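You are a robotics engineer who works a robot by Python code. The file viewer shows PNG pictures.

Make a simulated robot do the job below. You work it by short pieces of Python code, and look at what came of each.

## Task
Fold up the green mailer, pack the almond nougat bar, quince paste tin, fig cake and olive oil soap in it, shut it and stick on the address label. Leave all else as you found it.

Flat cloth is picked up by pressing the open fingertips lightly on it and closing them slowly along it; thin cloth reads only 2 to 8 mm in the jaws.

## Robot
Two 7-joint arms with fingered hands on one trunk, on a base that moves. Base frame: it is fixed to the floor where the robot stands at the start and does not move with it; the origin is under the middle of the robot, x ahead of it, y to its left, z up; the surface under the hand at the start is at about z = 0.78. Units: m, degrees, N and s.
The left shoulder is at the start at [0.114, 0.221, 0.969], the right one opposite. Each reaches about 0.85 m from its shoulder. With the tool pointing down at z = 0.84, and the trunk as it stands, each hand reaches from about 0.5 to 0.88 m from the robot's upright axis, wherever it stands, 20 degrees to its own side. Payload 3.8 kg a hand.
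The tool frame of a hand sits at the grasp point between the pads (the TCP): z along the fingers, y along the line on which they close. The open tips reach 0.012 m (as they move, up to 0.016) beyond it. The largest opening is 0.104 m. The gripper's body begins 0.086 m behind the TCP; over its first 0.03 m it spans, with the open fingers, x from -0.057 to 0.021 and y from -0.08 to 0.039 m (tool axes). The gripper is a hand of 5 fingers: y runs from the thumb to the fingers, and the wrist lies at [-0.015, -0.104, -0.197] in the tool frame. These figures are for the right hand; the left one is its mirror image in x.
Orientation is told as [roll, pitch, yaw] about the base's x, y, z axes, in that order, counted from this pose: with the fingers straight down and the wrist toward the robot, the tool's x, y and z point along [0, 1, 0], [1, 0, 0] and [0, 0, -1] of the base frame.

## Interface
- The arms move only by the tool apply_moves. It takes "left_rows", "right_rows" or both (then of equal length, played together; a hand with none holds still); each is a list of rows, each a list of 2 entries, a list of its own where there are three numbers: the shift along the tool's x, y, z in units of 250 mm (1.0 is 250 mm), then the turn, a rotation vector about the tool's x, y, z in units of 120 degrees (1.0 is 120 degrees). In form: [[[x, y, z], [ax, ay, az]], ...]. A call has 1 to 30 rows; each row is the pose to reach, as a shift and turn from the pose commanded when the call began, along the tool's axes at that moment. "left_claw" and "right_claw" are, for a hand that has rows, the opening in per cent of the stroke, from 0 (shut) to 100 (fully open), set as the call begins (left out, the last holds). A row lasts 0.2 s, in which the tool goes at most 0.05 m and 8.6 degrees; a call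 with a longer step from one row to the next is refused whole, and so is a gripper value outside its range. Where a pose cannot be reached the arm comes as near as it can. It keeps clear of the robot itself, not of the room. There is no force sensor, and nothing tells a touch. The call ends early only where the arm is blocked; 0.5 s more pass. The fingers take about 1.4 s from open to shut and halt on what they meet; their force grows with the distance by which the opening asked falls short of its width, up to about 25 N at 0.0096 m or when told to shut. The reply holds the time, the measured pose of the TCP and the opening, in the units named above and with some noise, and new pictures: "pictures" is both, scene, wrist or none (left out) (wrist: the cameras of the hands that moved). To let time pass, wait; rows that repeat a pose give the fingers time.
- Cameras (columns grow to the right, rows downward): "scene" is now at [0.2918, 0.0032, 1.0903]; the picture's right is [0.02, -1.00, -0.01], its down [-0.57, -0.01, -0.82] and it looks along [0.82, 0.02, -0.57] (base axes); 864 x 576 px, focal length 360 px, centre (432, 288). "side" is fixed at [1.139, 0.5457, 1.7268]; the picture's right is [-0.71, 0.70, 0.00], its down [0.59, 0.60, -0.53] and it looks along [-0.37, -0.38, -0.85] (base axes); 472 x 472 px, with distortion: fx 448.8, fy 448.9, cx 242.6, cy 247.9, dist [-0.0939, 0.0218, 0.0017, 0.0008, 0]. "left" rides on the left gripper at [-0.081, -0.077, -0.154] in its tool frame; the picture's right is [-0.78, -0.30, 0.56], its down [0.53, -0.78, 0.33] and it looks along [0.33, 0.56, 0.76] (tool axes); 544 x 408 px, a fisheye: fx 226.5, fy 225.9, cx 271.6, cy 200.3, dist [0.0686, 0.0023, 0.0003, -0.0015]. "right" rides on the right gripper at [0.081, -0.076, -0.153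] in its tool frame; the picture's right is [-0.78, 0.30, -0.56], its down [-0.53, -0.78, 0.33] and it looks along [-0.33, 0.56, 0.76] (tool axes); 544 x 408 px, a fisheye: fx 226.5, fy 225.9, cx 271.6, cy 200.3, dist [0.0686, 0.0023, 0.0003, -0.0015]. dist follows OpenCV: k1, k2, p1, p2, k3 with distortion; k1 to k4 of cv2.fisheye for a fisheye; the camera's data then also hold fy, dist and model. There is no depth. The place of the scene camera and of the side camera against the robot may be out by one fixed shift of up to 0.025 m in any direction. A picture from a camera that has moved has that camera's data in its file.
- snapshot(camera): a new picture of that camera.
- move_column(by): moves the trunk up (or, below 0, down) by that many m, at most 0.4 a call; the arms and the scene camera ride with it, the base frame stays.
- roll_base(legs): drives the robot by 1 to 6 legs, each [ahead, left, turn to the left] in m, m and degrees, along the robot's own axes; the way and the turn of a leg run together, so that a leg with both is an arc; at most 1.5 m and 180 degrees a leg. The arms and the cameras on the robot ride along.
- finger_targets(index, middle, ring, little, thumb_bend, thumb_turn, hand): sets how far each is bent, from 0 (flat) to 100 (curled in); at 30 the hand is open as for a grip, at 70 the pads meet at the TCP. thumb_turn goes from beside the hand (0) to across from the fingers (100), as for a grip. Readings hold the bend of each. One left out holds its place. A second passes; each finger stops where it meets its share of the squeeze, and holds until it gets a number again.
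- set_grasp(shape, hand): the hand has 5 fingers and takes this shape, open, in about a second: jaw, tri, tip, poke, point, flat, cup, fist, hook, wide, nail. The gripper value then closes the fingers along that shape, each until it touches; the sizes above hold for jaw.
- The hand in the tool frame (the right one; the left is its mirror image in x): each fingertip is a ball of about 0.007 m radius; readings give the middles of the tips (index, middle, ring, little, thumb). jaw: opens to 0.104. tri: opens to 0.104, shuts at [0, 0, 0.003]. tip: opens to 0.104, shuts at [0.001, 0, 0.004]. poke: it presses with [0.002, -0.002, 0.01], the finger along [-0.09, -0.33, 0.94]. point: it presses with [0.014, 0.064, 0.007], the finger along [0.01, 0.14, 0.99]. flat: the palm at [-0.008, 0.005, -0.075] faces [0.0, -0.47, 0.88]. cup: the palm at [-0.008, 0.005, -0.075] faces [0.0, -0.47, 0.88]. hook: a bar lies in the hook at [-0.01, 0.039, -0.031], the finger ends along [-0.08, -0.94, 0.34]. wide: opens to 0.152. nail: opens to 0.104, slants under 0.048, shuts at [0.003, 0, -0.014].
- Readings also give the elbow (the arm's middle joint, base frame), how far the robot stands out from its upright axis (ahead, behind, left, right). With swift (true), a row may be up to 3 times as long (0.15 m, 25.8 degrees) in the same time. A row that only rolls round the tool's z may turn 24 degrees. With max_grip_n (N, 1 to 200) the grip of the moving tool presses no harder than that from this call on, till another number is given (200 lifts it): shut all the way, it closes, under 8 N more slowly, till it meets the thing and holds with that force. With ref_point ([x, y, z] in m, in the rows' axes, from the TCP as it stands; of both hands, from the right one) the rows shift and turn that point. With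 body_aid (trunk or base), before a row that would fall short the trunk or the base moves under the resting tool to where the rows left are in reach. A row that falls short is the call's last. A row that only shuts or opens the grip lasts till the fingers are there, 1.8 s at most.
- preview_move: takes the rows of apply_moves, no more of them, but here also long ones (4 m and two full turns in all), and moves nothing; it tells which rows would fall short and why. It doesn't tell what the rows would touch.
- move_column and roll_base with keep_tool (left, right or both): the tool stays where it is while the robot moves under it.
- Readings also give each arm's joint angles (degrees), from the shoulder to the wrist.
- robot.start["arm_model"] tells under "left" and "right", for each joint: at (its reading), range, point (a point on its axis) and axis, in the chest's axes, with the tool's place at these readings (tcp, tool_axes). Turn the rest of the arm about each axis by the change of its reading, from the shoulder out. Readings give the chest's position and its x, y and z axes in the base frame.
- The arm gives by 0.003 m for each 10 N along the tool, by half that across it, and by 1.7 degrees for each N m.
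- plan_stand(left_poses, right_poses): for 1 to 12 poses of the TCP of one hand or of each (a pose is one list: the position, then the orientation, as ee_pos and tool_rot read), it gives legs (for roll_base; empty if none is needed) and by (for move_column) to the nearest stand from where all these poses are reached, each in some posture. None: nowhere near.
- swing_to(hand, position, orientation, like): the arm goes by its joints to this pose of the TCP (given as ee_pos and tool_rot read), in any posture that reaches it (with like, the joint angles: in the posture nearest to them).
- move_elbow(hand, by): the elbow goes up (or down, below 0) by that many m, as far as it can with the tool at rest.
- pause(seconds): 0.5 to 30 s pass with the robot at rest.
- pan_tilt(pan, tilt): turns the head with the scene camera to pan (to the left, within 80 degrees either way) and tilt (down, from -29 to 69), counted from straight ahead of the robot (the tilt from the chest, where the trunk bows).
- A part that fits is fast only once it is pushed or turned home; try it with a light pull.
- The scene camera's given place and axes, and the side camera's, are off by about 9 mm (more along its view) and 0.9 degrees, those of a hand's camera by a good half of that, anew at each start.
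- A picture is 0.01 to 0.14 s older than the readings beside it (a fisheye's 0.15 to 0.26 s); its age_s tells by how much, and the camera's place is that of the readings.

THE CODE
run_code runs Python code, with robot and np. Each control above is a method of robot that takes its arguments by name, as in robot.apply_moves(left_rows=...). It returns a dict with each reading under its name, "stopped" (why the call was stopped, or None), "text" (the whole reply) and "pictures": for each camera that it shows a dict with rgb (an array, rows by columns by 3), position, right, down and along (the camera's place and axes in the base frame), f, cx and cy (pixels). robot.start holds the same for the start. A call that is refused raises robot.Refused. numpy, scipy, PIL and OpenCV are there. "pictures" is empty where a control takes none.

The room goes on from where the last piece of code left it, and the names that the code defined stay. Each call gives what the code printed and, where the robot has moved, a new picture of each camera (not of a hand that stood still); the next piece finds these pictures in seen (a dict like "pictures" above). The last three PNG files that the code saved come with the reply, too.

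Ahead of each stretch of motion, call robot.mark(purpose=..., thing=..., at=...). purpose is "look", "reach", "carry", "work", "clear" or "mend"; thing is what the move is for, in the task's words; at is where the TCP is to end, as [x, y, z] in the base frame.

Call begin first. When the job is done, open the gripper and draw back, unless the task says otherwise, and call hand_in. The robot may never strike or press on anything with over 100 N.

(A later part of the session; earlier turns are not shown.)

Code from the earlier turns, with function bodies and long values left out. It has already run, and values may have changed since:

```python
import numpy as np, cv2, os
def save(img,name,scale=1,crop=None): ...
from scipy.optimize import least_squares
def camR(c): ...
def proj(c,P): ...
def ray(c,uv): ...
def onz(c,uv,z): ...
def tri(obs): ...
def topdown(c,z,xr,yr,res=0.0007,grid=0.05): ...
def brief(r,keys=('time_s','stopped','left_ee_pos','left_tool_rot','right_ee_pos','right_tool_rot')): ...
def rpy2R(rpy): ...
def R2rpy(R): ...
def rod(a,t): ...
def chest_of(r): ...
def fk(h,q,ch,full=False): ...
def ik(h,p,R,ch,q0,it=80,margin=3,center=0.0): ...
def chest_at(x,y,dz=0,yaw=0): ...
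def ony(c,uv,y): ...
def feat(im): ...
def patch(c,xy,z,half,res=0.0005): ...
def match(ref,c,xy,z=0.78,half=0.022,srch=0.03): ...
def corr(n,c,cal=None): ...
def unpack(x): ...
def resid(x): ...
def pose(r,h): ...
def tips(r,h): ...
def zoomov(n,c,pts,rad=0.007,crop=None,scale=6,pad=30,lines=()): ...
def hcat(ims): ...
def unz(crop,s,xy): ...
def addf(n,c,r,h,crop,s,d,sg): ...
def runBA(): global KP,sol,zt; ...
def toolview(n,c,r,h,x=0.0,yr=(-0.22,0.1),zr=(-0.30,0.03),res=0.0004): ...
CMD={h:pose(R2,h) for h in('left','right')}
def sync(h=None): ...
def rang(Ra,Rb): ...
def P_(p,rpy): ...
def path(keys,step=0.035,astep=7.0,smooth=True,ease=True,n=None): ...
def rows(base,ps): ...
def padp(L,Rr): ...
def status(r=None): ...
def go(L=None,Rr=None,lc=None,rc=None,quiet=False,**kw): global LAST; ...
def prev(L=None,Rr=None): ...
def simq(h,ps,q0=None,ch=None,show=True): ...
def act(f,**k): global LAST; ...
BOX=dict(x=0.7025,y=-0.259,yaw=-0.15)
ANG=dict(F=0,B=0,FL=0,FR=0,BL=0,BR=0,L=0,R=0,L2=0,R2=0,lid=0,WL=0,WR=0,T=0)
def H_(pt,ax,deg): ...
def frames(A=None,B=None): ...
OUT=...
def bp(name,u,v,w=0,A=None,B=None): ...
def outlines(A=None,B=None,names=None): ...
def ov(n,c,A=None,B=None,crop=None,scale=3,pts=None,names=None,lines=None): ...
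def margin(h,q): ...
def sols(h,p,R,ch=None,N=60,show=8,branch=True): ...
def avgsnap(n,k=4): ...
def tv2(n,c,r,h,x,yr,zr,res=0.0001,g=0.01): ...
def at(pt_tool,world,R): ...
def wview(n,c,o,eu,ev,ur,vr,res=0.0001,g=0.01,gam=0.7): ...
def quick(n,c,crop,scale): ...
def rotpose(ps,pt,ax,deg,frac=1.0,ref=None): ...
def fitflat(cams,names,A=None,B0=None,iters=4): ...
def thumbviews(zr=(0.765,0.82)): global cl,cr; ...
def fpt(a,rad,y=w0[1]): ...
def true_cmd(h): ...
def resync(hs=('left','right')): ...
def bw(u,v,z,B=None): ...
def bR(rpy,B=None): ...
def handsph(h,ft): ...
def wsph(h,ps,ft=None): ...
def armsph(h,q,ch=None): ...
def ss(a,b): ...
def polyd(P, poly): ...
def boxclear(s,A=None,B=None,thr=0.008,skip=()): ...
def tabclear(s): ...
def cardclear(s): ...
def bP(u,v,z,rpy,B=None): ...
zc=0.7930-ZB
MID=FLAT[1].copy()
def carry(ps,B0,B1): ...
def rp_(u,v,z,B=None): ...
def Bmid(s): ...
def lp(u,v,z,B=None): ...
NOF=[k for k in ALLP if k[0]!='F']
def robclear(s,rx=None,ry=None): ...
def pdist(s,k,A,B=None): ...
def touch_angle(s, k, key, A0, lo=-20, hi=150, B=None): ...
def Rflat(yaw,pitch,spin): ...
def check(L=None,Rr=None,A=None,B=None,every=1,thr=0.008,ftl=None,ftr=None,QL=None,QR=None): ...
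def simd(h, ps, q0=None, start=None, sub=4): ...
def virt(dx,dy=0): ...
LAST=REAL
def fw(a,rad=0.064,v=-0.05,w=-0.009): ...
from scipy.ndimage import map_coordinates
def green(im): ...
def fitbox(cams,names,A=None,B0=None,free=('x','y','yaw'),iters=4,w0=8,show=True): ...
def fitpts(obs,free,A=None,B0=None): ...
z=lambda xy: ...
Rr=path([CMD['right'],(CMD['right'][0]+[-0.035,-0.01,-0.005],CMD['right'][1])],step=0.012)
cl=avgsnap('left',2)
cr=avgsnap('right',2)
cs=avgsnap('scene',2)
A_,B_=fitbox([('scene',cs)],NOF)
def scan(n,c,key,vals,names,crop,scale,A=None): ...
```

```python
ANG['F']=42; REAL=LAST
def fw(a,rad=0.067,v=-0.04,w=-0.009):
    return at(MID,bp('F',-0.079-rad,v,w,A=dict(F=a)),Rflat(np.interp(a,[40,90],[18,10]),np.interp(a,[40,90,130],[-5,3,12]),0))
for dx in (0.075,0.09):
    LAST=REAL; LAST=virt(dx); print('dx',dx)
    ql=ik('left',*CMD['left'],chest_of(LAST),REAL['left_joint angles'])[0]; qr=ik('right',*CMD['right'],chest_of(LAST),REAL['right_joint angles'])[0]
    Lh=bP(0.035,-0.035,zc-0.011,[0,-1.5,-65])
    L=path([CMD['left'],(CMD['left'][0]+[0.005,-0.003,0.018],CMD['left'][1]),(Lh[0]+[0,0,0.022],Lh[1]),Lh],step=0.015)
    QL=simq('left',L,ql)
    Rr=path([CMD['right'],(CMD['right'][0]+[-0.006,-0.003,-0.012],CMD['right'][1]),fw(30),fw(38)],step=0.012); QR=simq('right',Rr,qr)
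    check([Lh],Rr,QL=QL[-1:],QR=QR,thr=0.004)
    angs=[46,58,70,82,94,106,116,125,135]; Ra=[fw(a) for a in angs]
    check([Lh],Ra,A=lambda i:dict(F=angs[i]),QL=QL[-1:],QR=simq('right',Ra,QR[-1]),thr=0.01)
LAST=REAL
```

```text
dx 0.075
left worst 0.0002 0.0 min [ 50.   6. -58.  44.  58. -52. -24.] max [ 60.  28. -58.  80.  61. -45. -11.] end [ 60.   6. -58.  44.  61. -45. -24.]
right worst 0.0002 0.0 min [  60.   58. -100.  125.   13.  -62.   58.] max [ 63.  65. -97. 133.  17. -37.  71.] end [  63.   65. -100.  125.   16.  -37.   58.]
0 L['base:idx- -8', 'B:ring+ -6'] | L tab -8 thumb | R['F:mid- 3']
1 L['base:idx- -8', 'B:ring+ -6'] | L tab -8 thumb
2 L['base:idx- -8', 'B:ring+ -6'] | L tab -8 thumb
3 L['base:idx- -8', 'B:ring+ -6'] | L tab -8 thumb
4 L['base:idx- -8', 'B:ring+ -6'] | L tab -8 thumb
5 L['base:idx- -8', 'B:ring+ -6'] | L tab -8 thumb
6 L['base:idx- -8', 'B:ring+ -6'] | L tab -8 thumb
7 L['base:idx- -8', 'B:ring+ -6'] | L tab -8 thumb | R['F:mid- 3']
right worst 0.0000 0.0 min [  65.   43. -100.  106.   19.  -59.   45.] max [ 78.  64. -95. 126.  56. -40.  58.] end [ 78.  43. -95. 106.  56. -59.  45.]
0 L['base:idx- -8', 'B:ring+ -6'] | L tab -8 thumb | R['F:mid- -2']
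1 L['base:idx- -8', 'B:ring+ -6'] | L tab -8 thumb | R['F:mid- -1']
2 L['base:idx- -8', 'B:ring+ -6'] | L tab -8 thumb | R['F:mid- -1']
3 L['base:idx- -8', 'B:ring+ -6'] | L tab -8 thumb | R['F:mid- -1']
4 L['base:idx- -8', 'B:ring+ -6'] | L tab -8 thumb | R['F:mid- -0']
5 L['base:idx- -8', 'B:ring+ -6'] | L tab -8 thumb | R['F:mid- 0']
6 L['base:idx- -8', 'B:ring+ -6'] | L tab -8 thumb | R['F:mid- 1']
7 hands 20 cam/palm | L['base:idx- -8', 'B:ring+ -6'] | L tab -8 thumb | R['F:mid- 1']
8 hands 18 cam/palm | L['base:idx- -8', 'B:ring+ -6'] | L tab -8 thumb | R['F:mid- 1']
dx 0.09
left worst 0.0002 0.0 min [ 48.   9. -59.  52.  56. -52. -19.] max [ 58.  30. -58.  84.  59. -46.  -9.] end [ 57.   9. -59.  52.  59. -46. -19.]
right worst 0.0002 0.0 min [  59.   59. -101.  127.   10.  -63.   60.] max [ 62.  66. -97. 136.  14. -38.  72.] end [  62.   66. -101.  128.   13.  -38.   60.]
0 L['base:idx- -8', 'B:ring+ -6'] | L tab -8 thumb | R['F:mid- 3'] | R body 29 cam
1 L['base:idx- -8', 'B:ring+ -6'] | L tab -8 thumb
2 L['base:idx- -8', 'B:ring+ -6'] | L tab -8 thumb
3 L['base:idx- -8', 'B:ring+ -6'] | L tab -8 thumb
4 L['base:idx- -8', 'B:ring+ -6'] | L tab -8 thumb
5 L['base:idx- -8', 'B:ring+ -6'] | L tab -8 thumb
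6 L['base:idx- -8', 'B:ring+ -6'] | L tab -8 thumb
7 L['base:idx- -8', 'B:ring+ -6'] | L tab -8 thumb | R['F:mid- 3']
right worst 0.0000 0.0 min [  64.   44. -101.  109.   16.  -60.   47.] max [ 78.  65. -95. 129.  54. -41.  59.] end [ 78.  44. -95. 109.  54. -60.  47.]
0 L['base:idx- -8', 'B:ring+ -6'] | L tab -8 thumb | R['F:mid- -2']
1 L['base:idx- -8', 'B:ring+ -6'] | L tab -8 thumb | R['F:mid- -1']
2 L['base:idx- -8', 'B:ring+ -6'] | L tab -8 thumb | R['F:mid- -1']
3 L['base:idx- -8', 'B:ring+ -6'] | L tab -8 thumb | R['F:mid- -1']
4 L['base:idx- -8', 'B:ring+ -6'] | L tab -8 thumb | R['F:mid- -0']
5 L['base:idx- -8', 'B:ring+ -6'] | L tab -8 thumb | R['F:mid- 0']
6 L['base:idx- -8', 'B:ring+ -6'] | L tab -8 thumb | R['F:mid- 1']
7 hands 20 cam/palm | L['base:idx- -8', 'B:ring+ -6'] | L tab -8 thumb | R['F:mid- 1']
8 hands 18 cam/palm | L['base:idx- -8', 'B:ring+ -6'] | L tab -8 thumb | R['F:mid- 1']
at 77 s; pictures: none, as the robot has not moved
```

```python
robot.mark(purpose="mend",thing="green mailer's front wall",at=bw(0.027,-0.035,zc).tolist())
r=act(robot.roll_base,legs=[[0.09,0,0]],keep_tool='both'); print(r['stopped'],r['robot x, y, heading']); resync()
cs=avgsnap('scene',2); A_,B_=fitbox([('scene',cs)],NOF); BOX.update(B_)
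def fw(a,rad=0.067,v=-0.05,w=-0.009):
    return at(MID,bp('F',-0.079-rad,v,w,A=dict(F=a)),Rflat(np.interp(a,[40,90],[18,14]),np.interp(a,[40,90,130],[-5,3,10]),0))
Lh=bP(0.027,-0.035,zc-0.011,[0,-1.5,-68])
L=path([CMD['left'],(CMD['left'][0]+[0.005,-0.003,0.018],CMD['left'][1]),(Lh[0]+[0,0,0.022],Lh[1]),Lh],step=0.015)
Rr=path([CMD['right'],(CMD['right'][0]+[-0.008,-0.003,-0.012],CMD['right'][1]),fw(28),fw(34)],step=0.012)
if go(L,Rr):
    print(LAST['left_bend'],tips(LAST,'left'))
    robot.mark(purpose="work",thing="green mailer's front wall",at=fw(125)[0].tolist())
    go(None,[fw(a) for a in (40,48,57,67,77,86,93)]); print(LAST['left_bend'],LAST['right_bend'])
    cs=avgsnap('scene',2); A_,B_=fitbox([('scene',cs)],NOF); BOX.update(B_)
    save(ov('scene',cs,A=dict(F=90),scale=4),'a.png')
```

```text
None [-0.0226, -0.3091, 0.2]
left cmd [ 0.5173 -0.2638  0.7925] [ -0.03  -1.43 -50.35] fit 0.0025 n 35 meas [0.5158, -0.2635, 0.7923] [0.0, -1.4, -50.4]
right cmd [ 0.3144 -0.3932  0.822 ] [ 0.16 -0.01 22.51] fit 0.0012 n 35 meas [0.3141, -0.3928, 0.8215] [0.2, 0.0, 22.5]
{'x': 0.5521, 'y': -0.2959, 'yaw': 17.1201} n 185 med 0.13
NOTE ["left joints allow a turn about the tool's z of: [20.0, -100.0]", "right joints allow a turn about the tool's z of: [130.0, -30.0]"]
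left [ 0.5889 -0.3222  0.7929] [0.5, -2.4, -51.0] err mm [ 0.7 -0.8 10.9] 1.0deg w 0.103 jaw q [ 56.  10. -57.  55.  59. -48. -21.]
right [ 0.3426 -0.4359  0.7839] [-0.1, -4.8, 35.3] err mm [ 0.2 -0.2 -0.4] 0.3deg w 0.0962 flat q [  61.   67. -100.  126.   14.  -36.   59.]
t 85.8 stopped None
[30.0, 31.0, 30.0, 30.0, 25.0, 97.0] [[ 0.6204 -0.371   0.7933]
 [ 0.6336 -0.3604  0.791 ]
 [ 0.6481 -0.3519  0.7957]
 [ 0.6576 -0.3393  0.8143]
 [ 0.551  -0.2747  0.7888]]
NOTE ["right joints allow a turn about the tool's z of: [130.0, -200.0]"]
left [ 0.5887 -0.3222  0.7925] [0.3, -1.8, -51.0] err mm [ 0.5 -0.8 10.5] 0.4deg w 0.1029 jaw q [ 56.  10. -57.  54.  59. -48. -22.]
right [ 0.389  -0.4141  0.8378] [0.1, 4.0, 31.0] err mm [-0.2  0.5  0.5] 0.5deg w 0.0962 flat q [ 75.  57. -98. 122.  42. -51.  50.]
t 87.7 stopped None
[30.0, 28.0, 30.0, 30.0, 26.0, 97.0] [0.0, 2.0, 0.0, 0.0, 32.0, 0.0]
{'x': 0.5524, 'y': -0.2962, 'yaw': 17.2628} n 220 med 0.38
scene crop (249, 93, 604, 326) scale 4
at 88 s; pictures: scene, right, left, side, a.png
```

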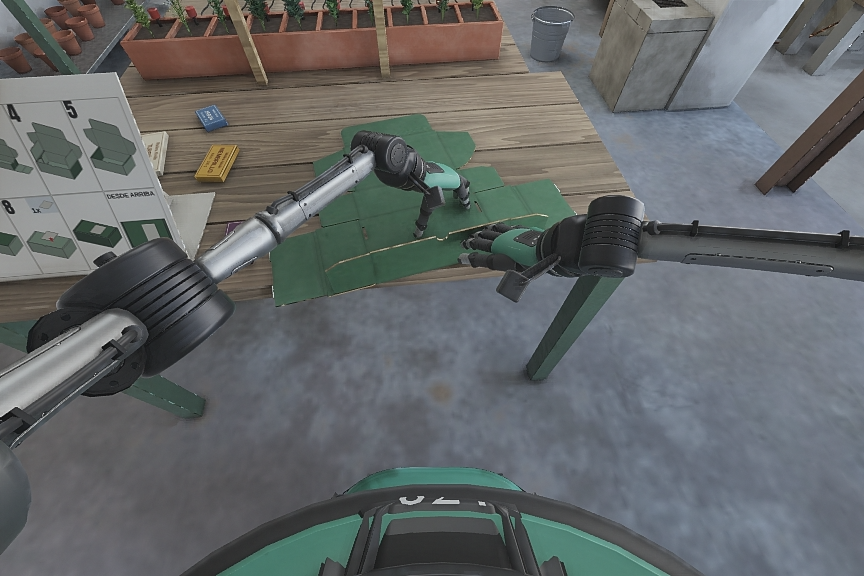

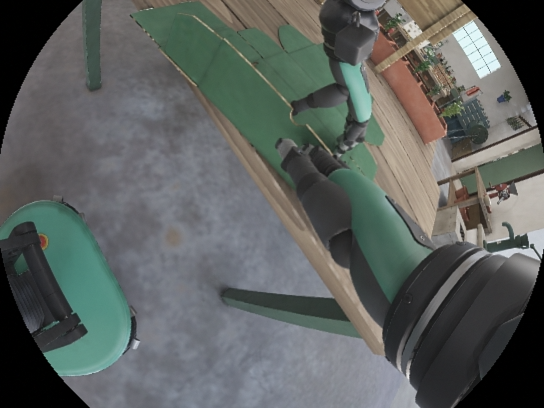

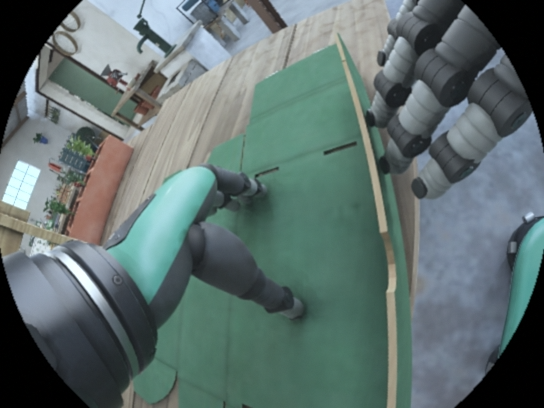

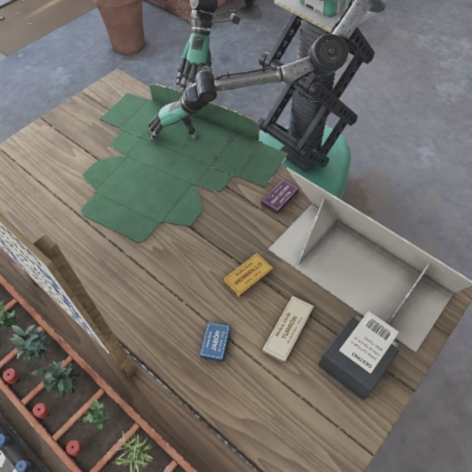

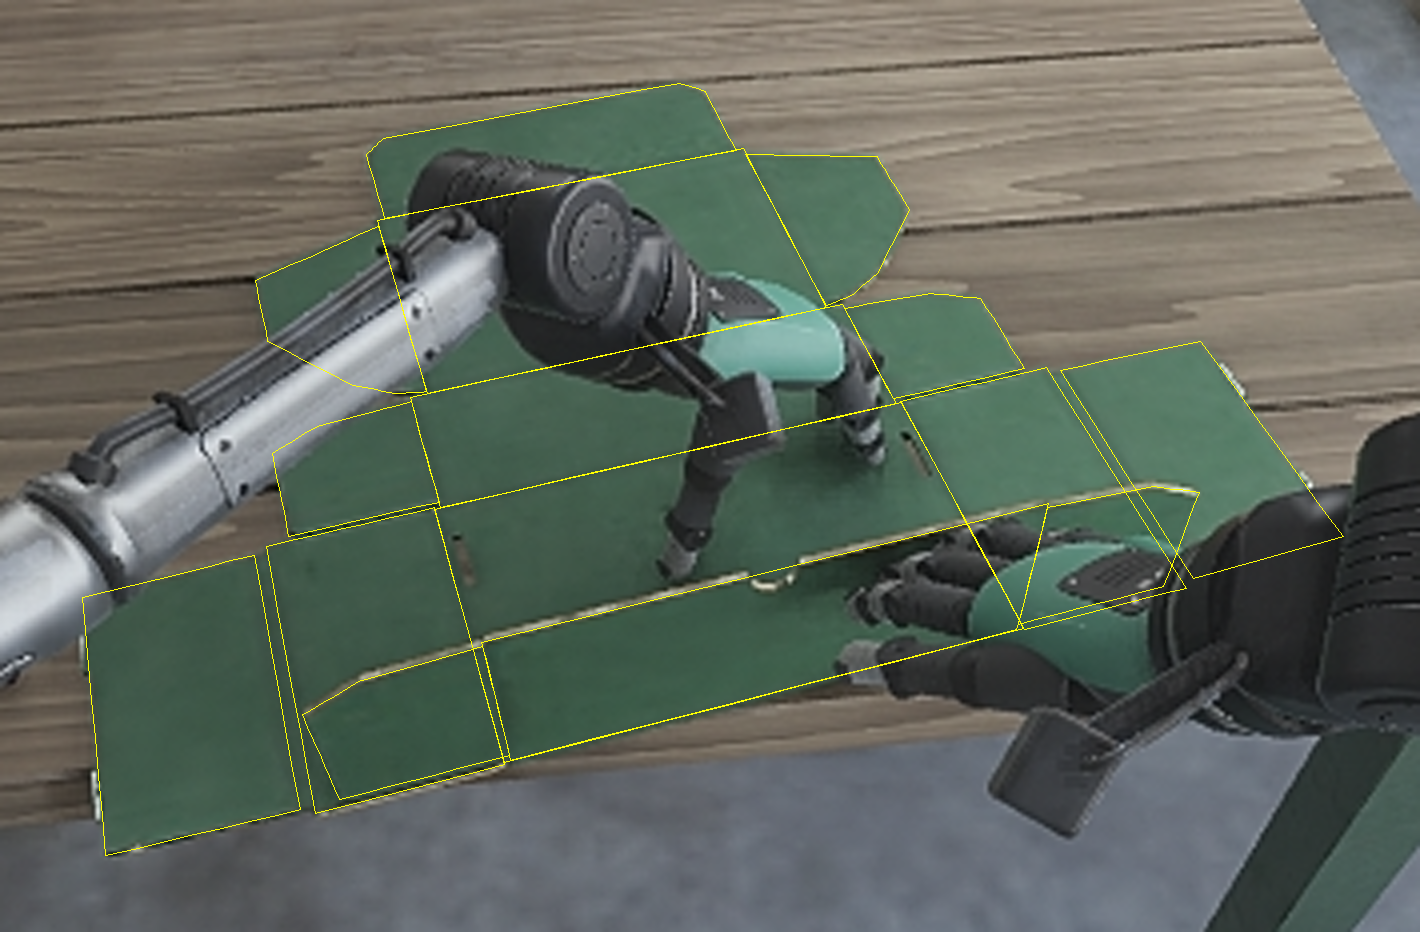

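```python
go(None,[fw(a) for a in (100,108,115,120,122)])
cl1=avgsnap('left',2); cr1=avgsnap('right',2)
a1=scan('right',cr1,'F',[115,125],['FL'],(120,0,330,140),4); print(boxclear(wsph('right',pose(LAST,'right')),A=dict(F=122)))
robot.mark(purpose="clear",thing="green mailer's front wall",at=fw(68)[0].tolist())
go(None,[fw(a) for a in (116,106,94,82,73,68)])
cl=avgsnap('left',2); cr=avgsnap('right',2); cs=avgsnap('scene',2); A_,B_=fitbox([('scene',cs)],NOF); BOX.update(B_)
a2=scan('right',cr,'F',[75,85,95],['FL'],(120,0,330,140),4)
save(hcat([a1,a2]),'a.png')
save(hcat([scan('left',cl1,'F',[115,125],['F'],(250,0,544,408),3),scan('left',cl,'F',[75,85,95],['F'],(250,0,544,408),3)]),'b.png')
```

```text
NOTE ["right joints allow a turn about the tool's z of: [140.0, -190.0]"]
left [ 0.5894 -0.3227  0.7927] [0.3, -2.0, -51.0] err mm [ 1.2 -1.3 10.7] 0.6deg w 0.1019 jaw q [ 56.  10. -57.  55.  59. -48. -21.]
right [ 0.421  -0.4057  0.8405] [0.0, 8.9, 31.4] err mm [-0.1 -0.  -0.5] 0.3deg w 0.0962 flat q [ 80.  50. -98. 113.  53. -54.  43.]
t 89.3 stopped None
right crop (120, 0, 330, 140) scale 4
['F:mid- -0']
NOTE ["right joints allow a turn about the tool's z of: [120.0, -30.0]"]
left [ 0.5893 -0.3227  0.7927] [0.4, -2.0, -51.1] err mm [ 1.1 -1.3 10.7] 0.7deg w 0.097 jaw q [ 56.  10. -57.  55.  59. -48. -22.]
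right [ 0.3671 -0.4259  0.8204] [0.1, -0.4, 33.1] err mm [ 1.6 -0.  -0.8] 0.2deg w 0.0962 flat q [  70.   63. -100.  127.   30.  -45.   53.]
t 91.1 stopped None
{'x': 0.5525, 'y': -0.2962, 'yaw': 17.2892} n 250 med 0.37
right crop (120, 0, 330, 140) scale 4
left crop (250, 0, 544, 408) scale 3
left crop (250, 0, 544, 408) scale 3
at 91 s; pictures: scene, right, left, side, a.png, b.png
```

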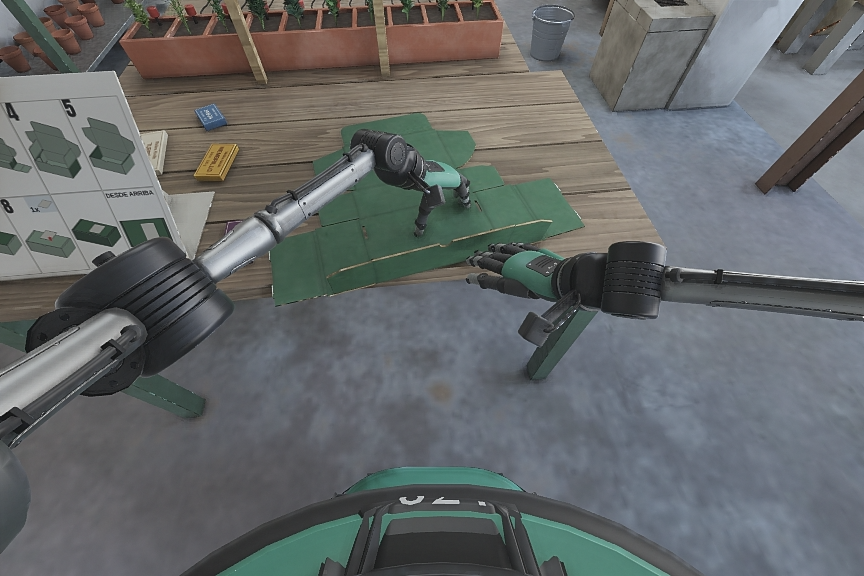

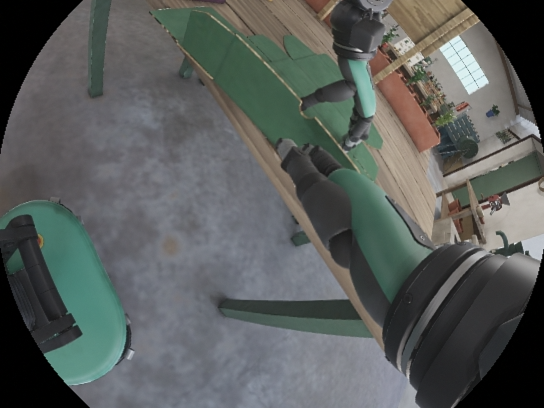

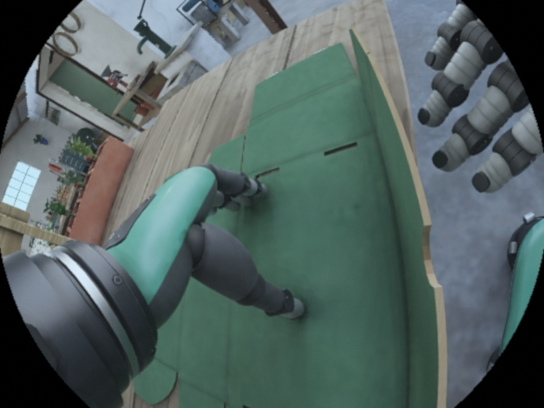

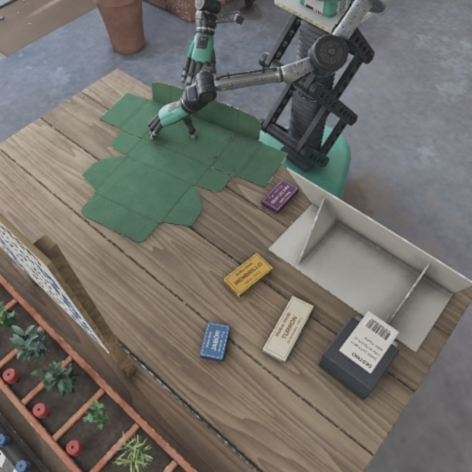

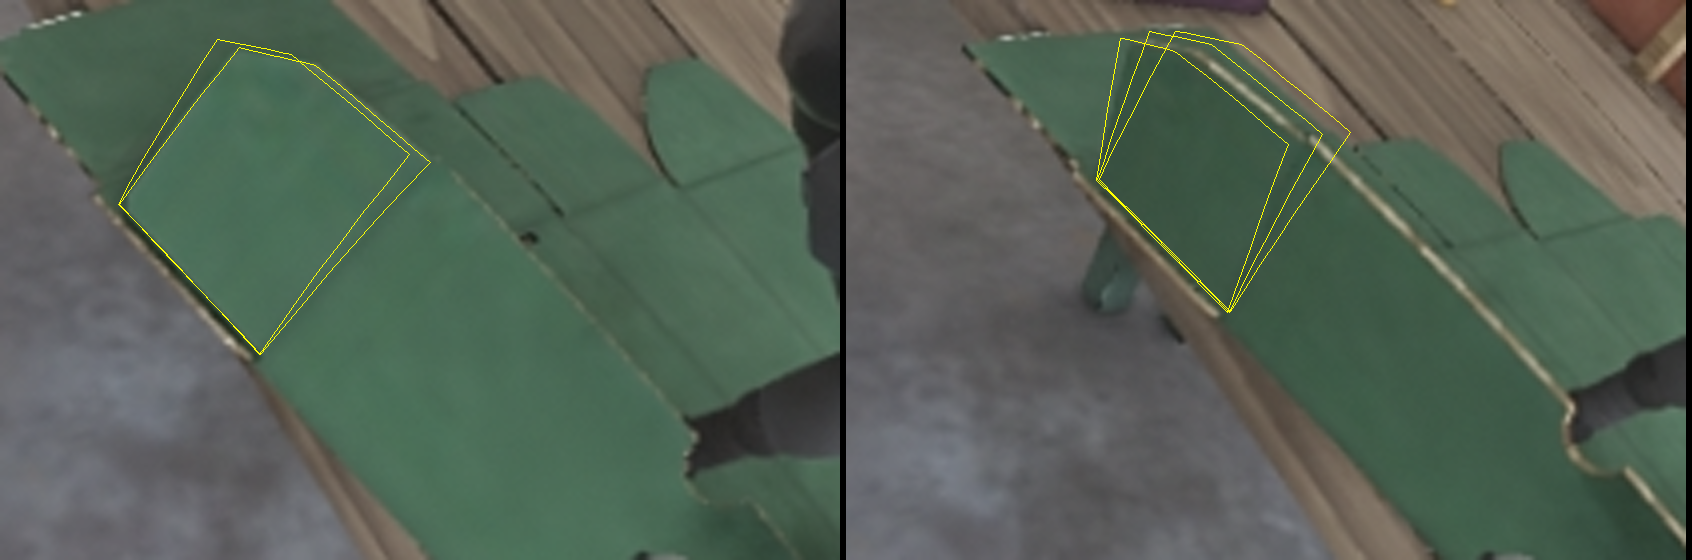

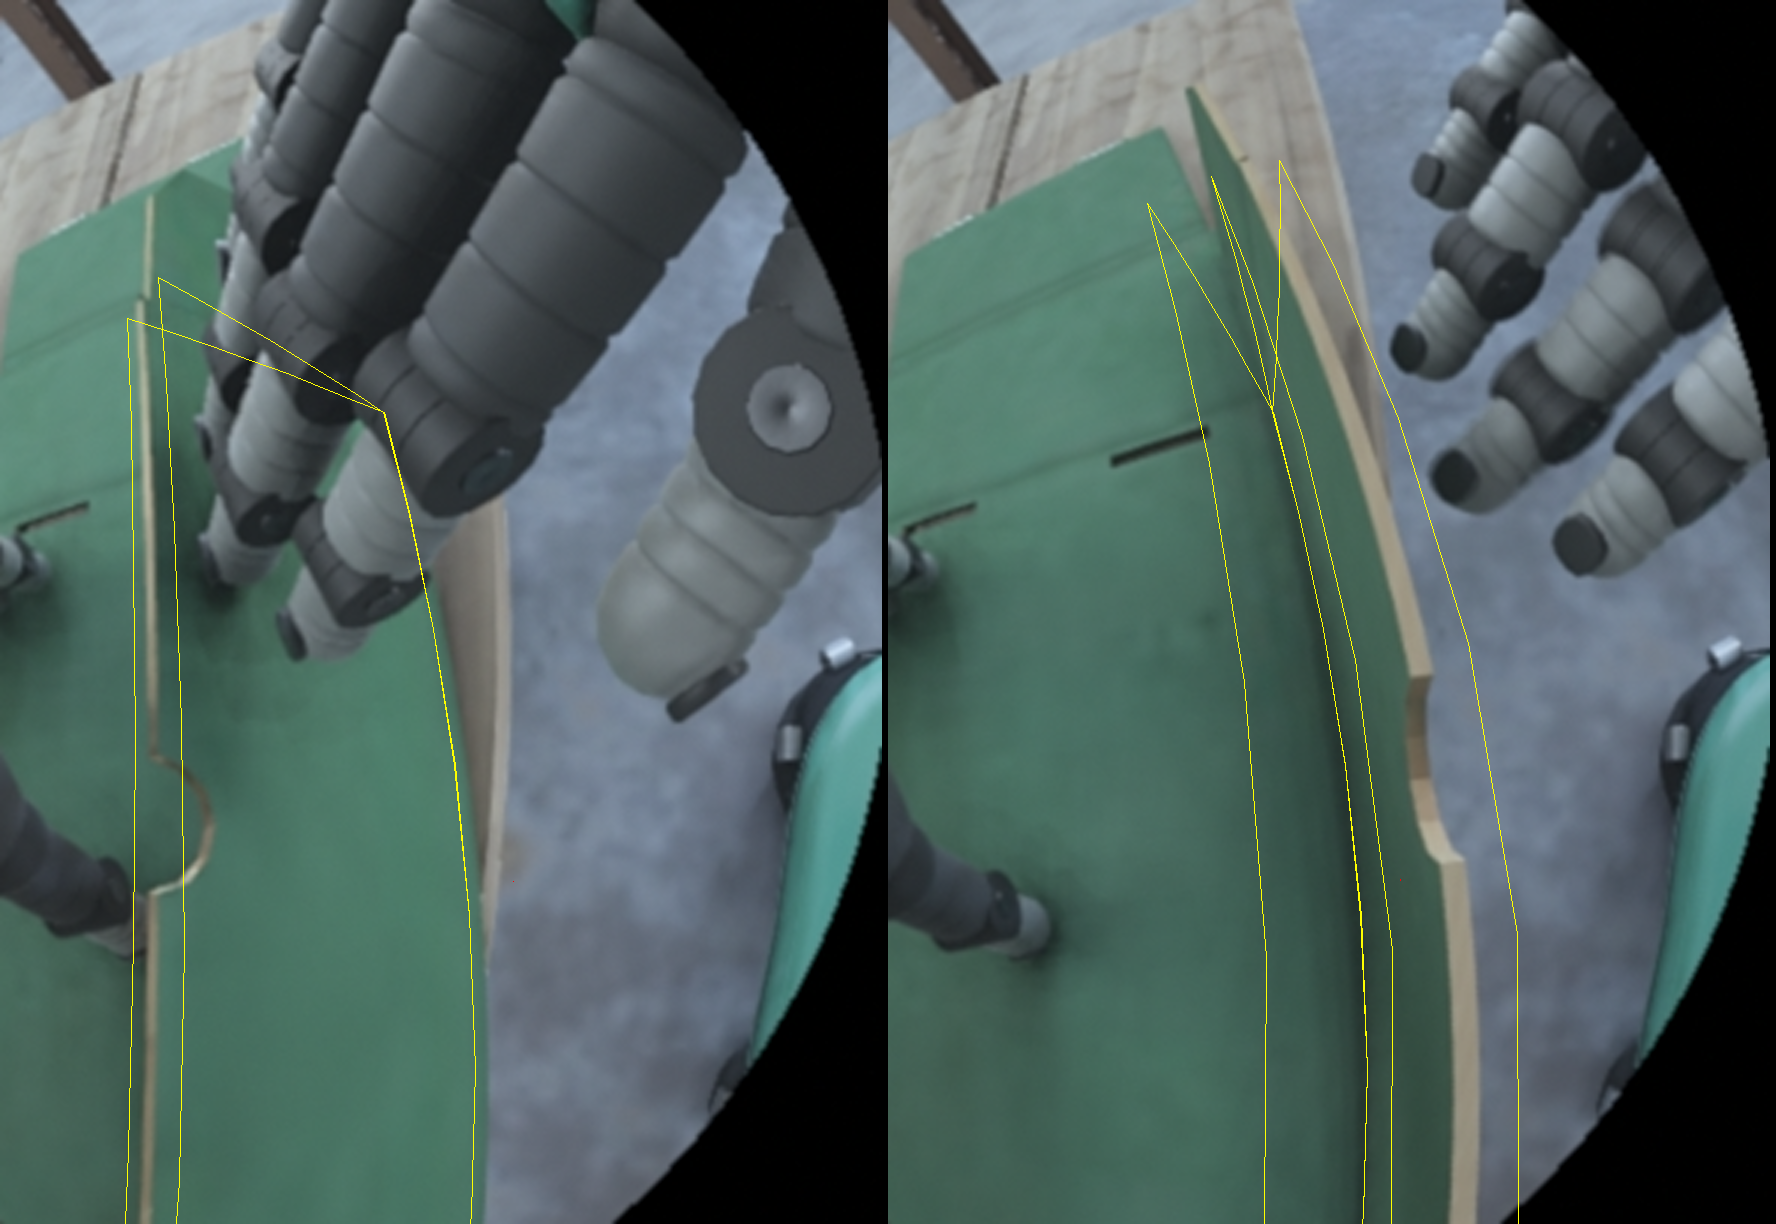

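```python
Ra=[fw(a) for a in (76,88,101,113,123,130,134,136)]
check(None,Ra,A=lambda i:dict(F=(76,88,101,113,123,130,134,136)[i]),thr=0.0)
robot.mark(purpose="work",thing="green mailer's front wall",at=Ra[-1][0].tolist())
go(None,Ra,quiet=True); cl1=avgsnap('left',2)
robot.mark(purpose="clear",thing="green mailer's front wall",at=fw(78)[0].tolist())
go(None,[fw(a) for a in (130,119,106,94,84,78)])
cl=avgsnap('left',2); cs=avgsnap('scene',2); A_,B_=fitbox([('scene',cs)],NOF); BOX.update(B_)
save(hcat([scan('left',cl1,'F',[130,140],['F'],(250,0,544,408),3),scan('left',cl,'F',[85,95],['F'],(250,0,544,408),3)]),'b.png')
```

```text
left worst 0.0000 0.0 min [ 56.   9. -57.  52.  59. -47. -23.] max [ 56.   9. -57.  52.  59. -47. -23.] end [ 56.   9. -57.  52.  59. -47. -23.]
right worst 0.0000 0.0 min [  72.   47. -100.  109.   34.  -54.   41.] max [ 79.  62. -98. 126.  55. -47.  52.] end [ 79.  47. -98. 109.  55. -54.  41.]
0 L['base:idx- -8', 'B:ring+ -3'] | L tab -9 thumb
1 L['base:idx- -8', 'B:ring+ -3'] | L tab -9 thumb
2 L['base:idx- -8', 'B:ring+ -3'] | L tab -9 thumb
3 L['base:idx- -8', 'B:ring+ -3'] | L tab -9 thumb
4 L['base:idx- -8', 'B:ring+ -3'] | L tab -9 thumb
5 L['base:idx- -8', 'B:ring+ -3'] | L tab -9 thumb
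6 L['base:idx- -8', 'B:ring+ -3'] | L tab -9 thumb
7 L['base:idx- -8', 'B:ring+ -3'] | L tab -9 thumb
NOTE ["right joints allow a turn about the tool's z of: [140.0, -180.0]"]
NOTE ["right joints allow a turn about the tool's z of: [130.0, -210.0]"]
left [ 0.5896 -0.3229  0.792 ] [0.4, -2.1, -51.1] err mm [ 1.4 -1.5 10. ] 0.8deg w 0.0967 jaw q [ 56.  10. -57.  55.  59. -48. -21.]
right [ 0.3747 -0.4211  0.8292] [0.0, 1.1, 32.2] err mm [-0.1  0.6  0.1] 0.1deg w 0.0962 flat q [  74.   61. -101.  126.   35.  -47.   52.]
t 95.5 stopped None
{'x': 0.5525, 'y': -0.2962, 'yaw': 17.2832} n 236 med 0.37
left crop (250, 0, 544, 408) scale 3
left crop (250, 0, 544, 408) scale 3
at 96 s; pictures: scene, right, side, b.png
```

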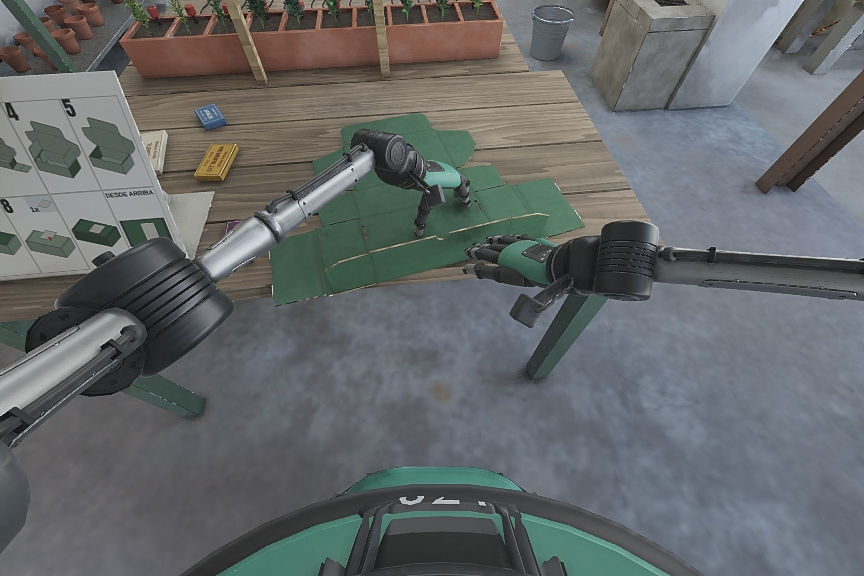

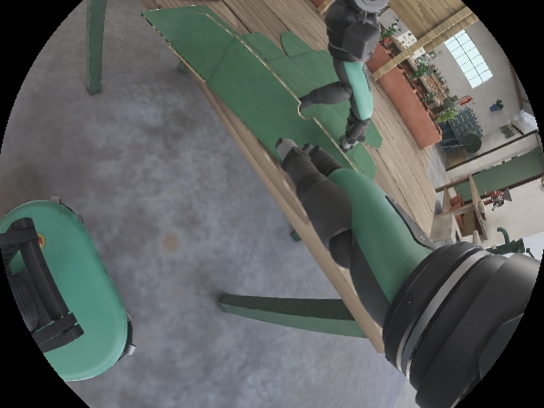

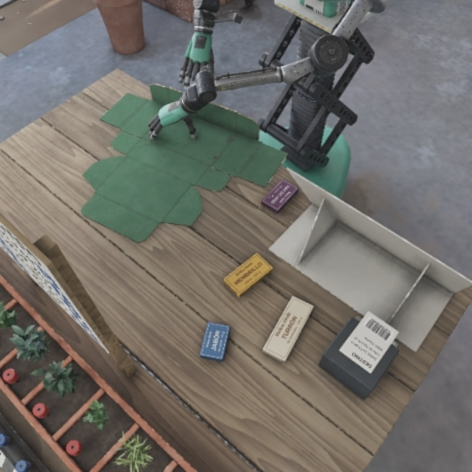

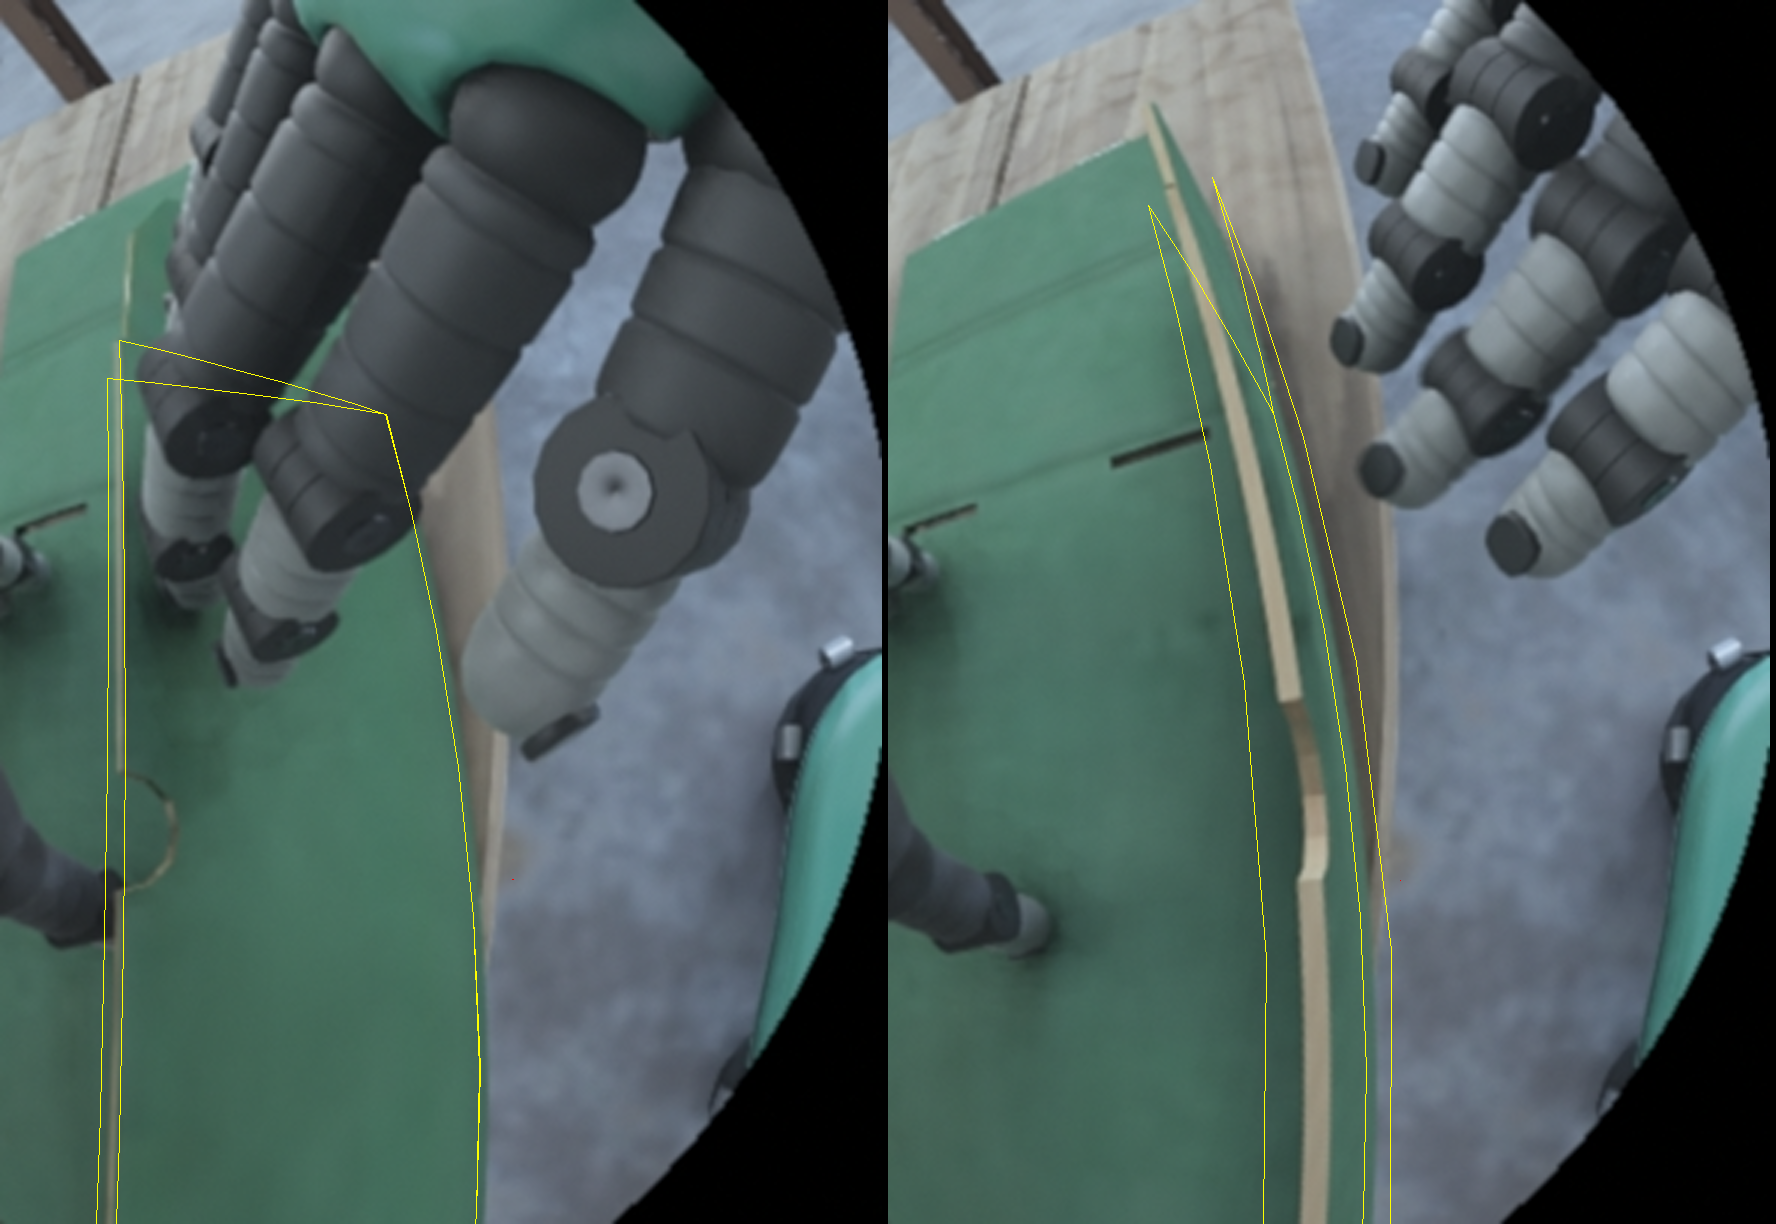

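```python
ANG['F']=91
def drawsph(n,c,s,crop,scale):
    cc=corr(n,c); x0,y0,x1,y1=crop; im=cv2.resize(c['rgb'][y0:y1,x0:x1],None,fx=scale,fy=scale,interpolation=cv2.INTER_CUBIC); im=(255*(im/255.)**0.8).astype(np.uint8).copy()
    mask=np.zeros(im.shape[:2],np.uint8); t=np.linspace(0,2*np.pi,24)
    for P in s:
        d=P[:3]-cc['position']; d/=np.linalg.norm(d); a=np.cross(d,[0.3,0.5,0.8]); a/=np.linalg.norm(a); b=np.cross(d,a)
        u=proj(cc,P[:3]+P[3]*(np.outer(np.cos(t),a)+np.outer(np.sin(t),b))); cv2.fillPoly(mask,[np.round((u-[x0,y0]+.5)*scale-.5).astype(np.int32)],255)
    cs_,_=cv2.findContours(mask,cv2.RETR_LIST,cv2.CHAIN_APPROX_NONE); cv2.drawContours(im,cs_,-1,(255,0,0),1); return im
sa=np.vstack([wsph('right',pose(LAST,'right')),armsph('right',LAST['right_joint angles']),wsph('left',pose(LAST,'left')),armsph('left',LAST['left_joint angles'])])
cd=avgsnap('side',3)
save(drawsph('scene',cs,sa,(300,110,720,340),4),'a.png'); save(drawsph('side',cd,sa,(130,0,400,170),6),'b.png')
print(LAST['right_fingertips'])
```

```text
[[0.0112, 0.0963, -0.0244], [-0.0099, 0.1063, -0.0179], [-0.033, 0.0972, -0.024], [-0.0548, 0.0762, -0.0349], [0.0403, 0.0571, -0.047]]
at 98 s; pictures: a.png, b.png
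```

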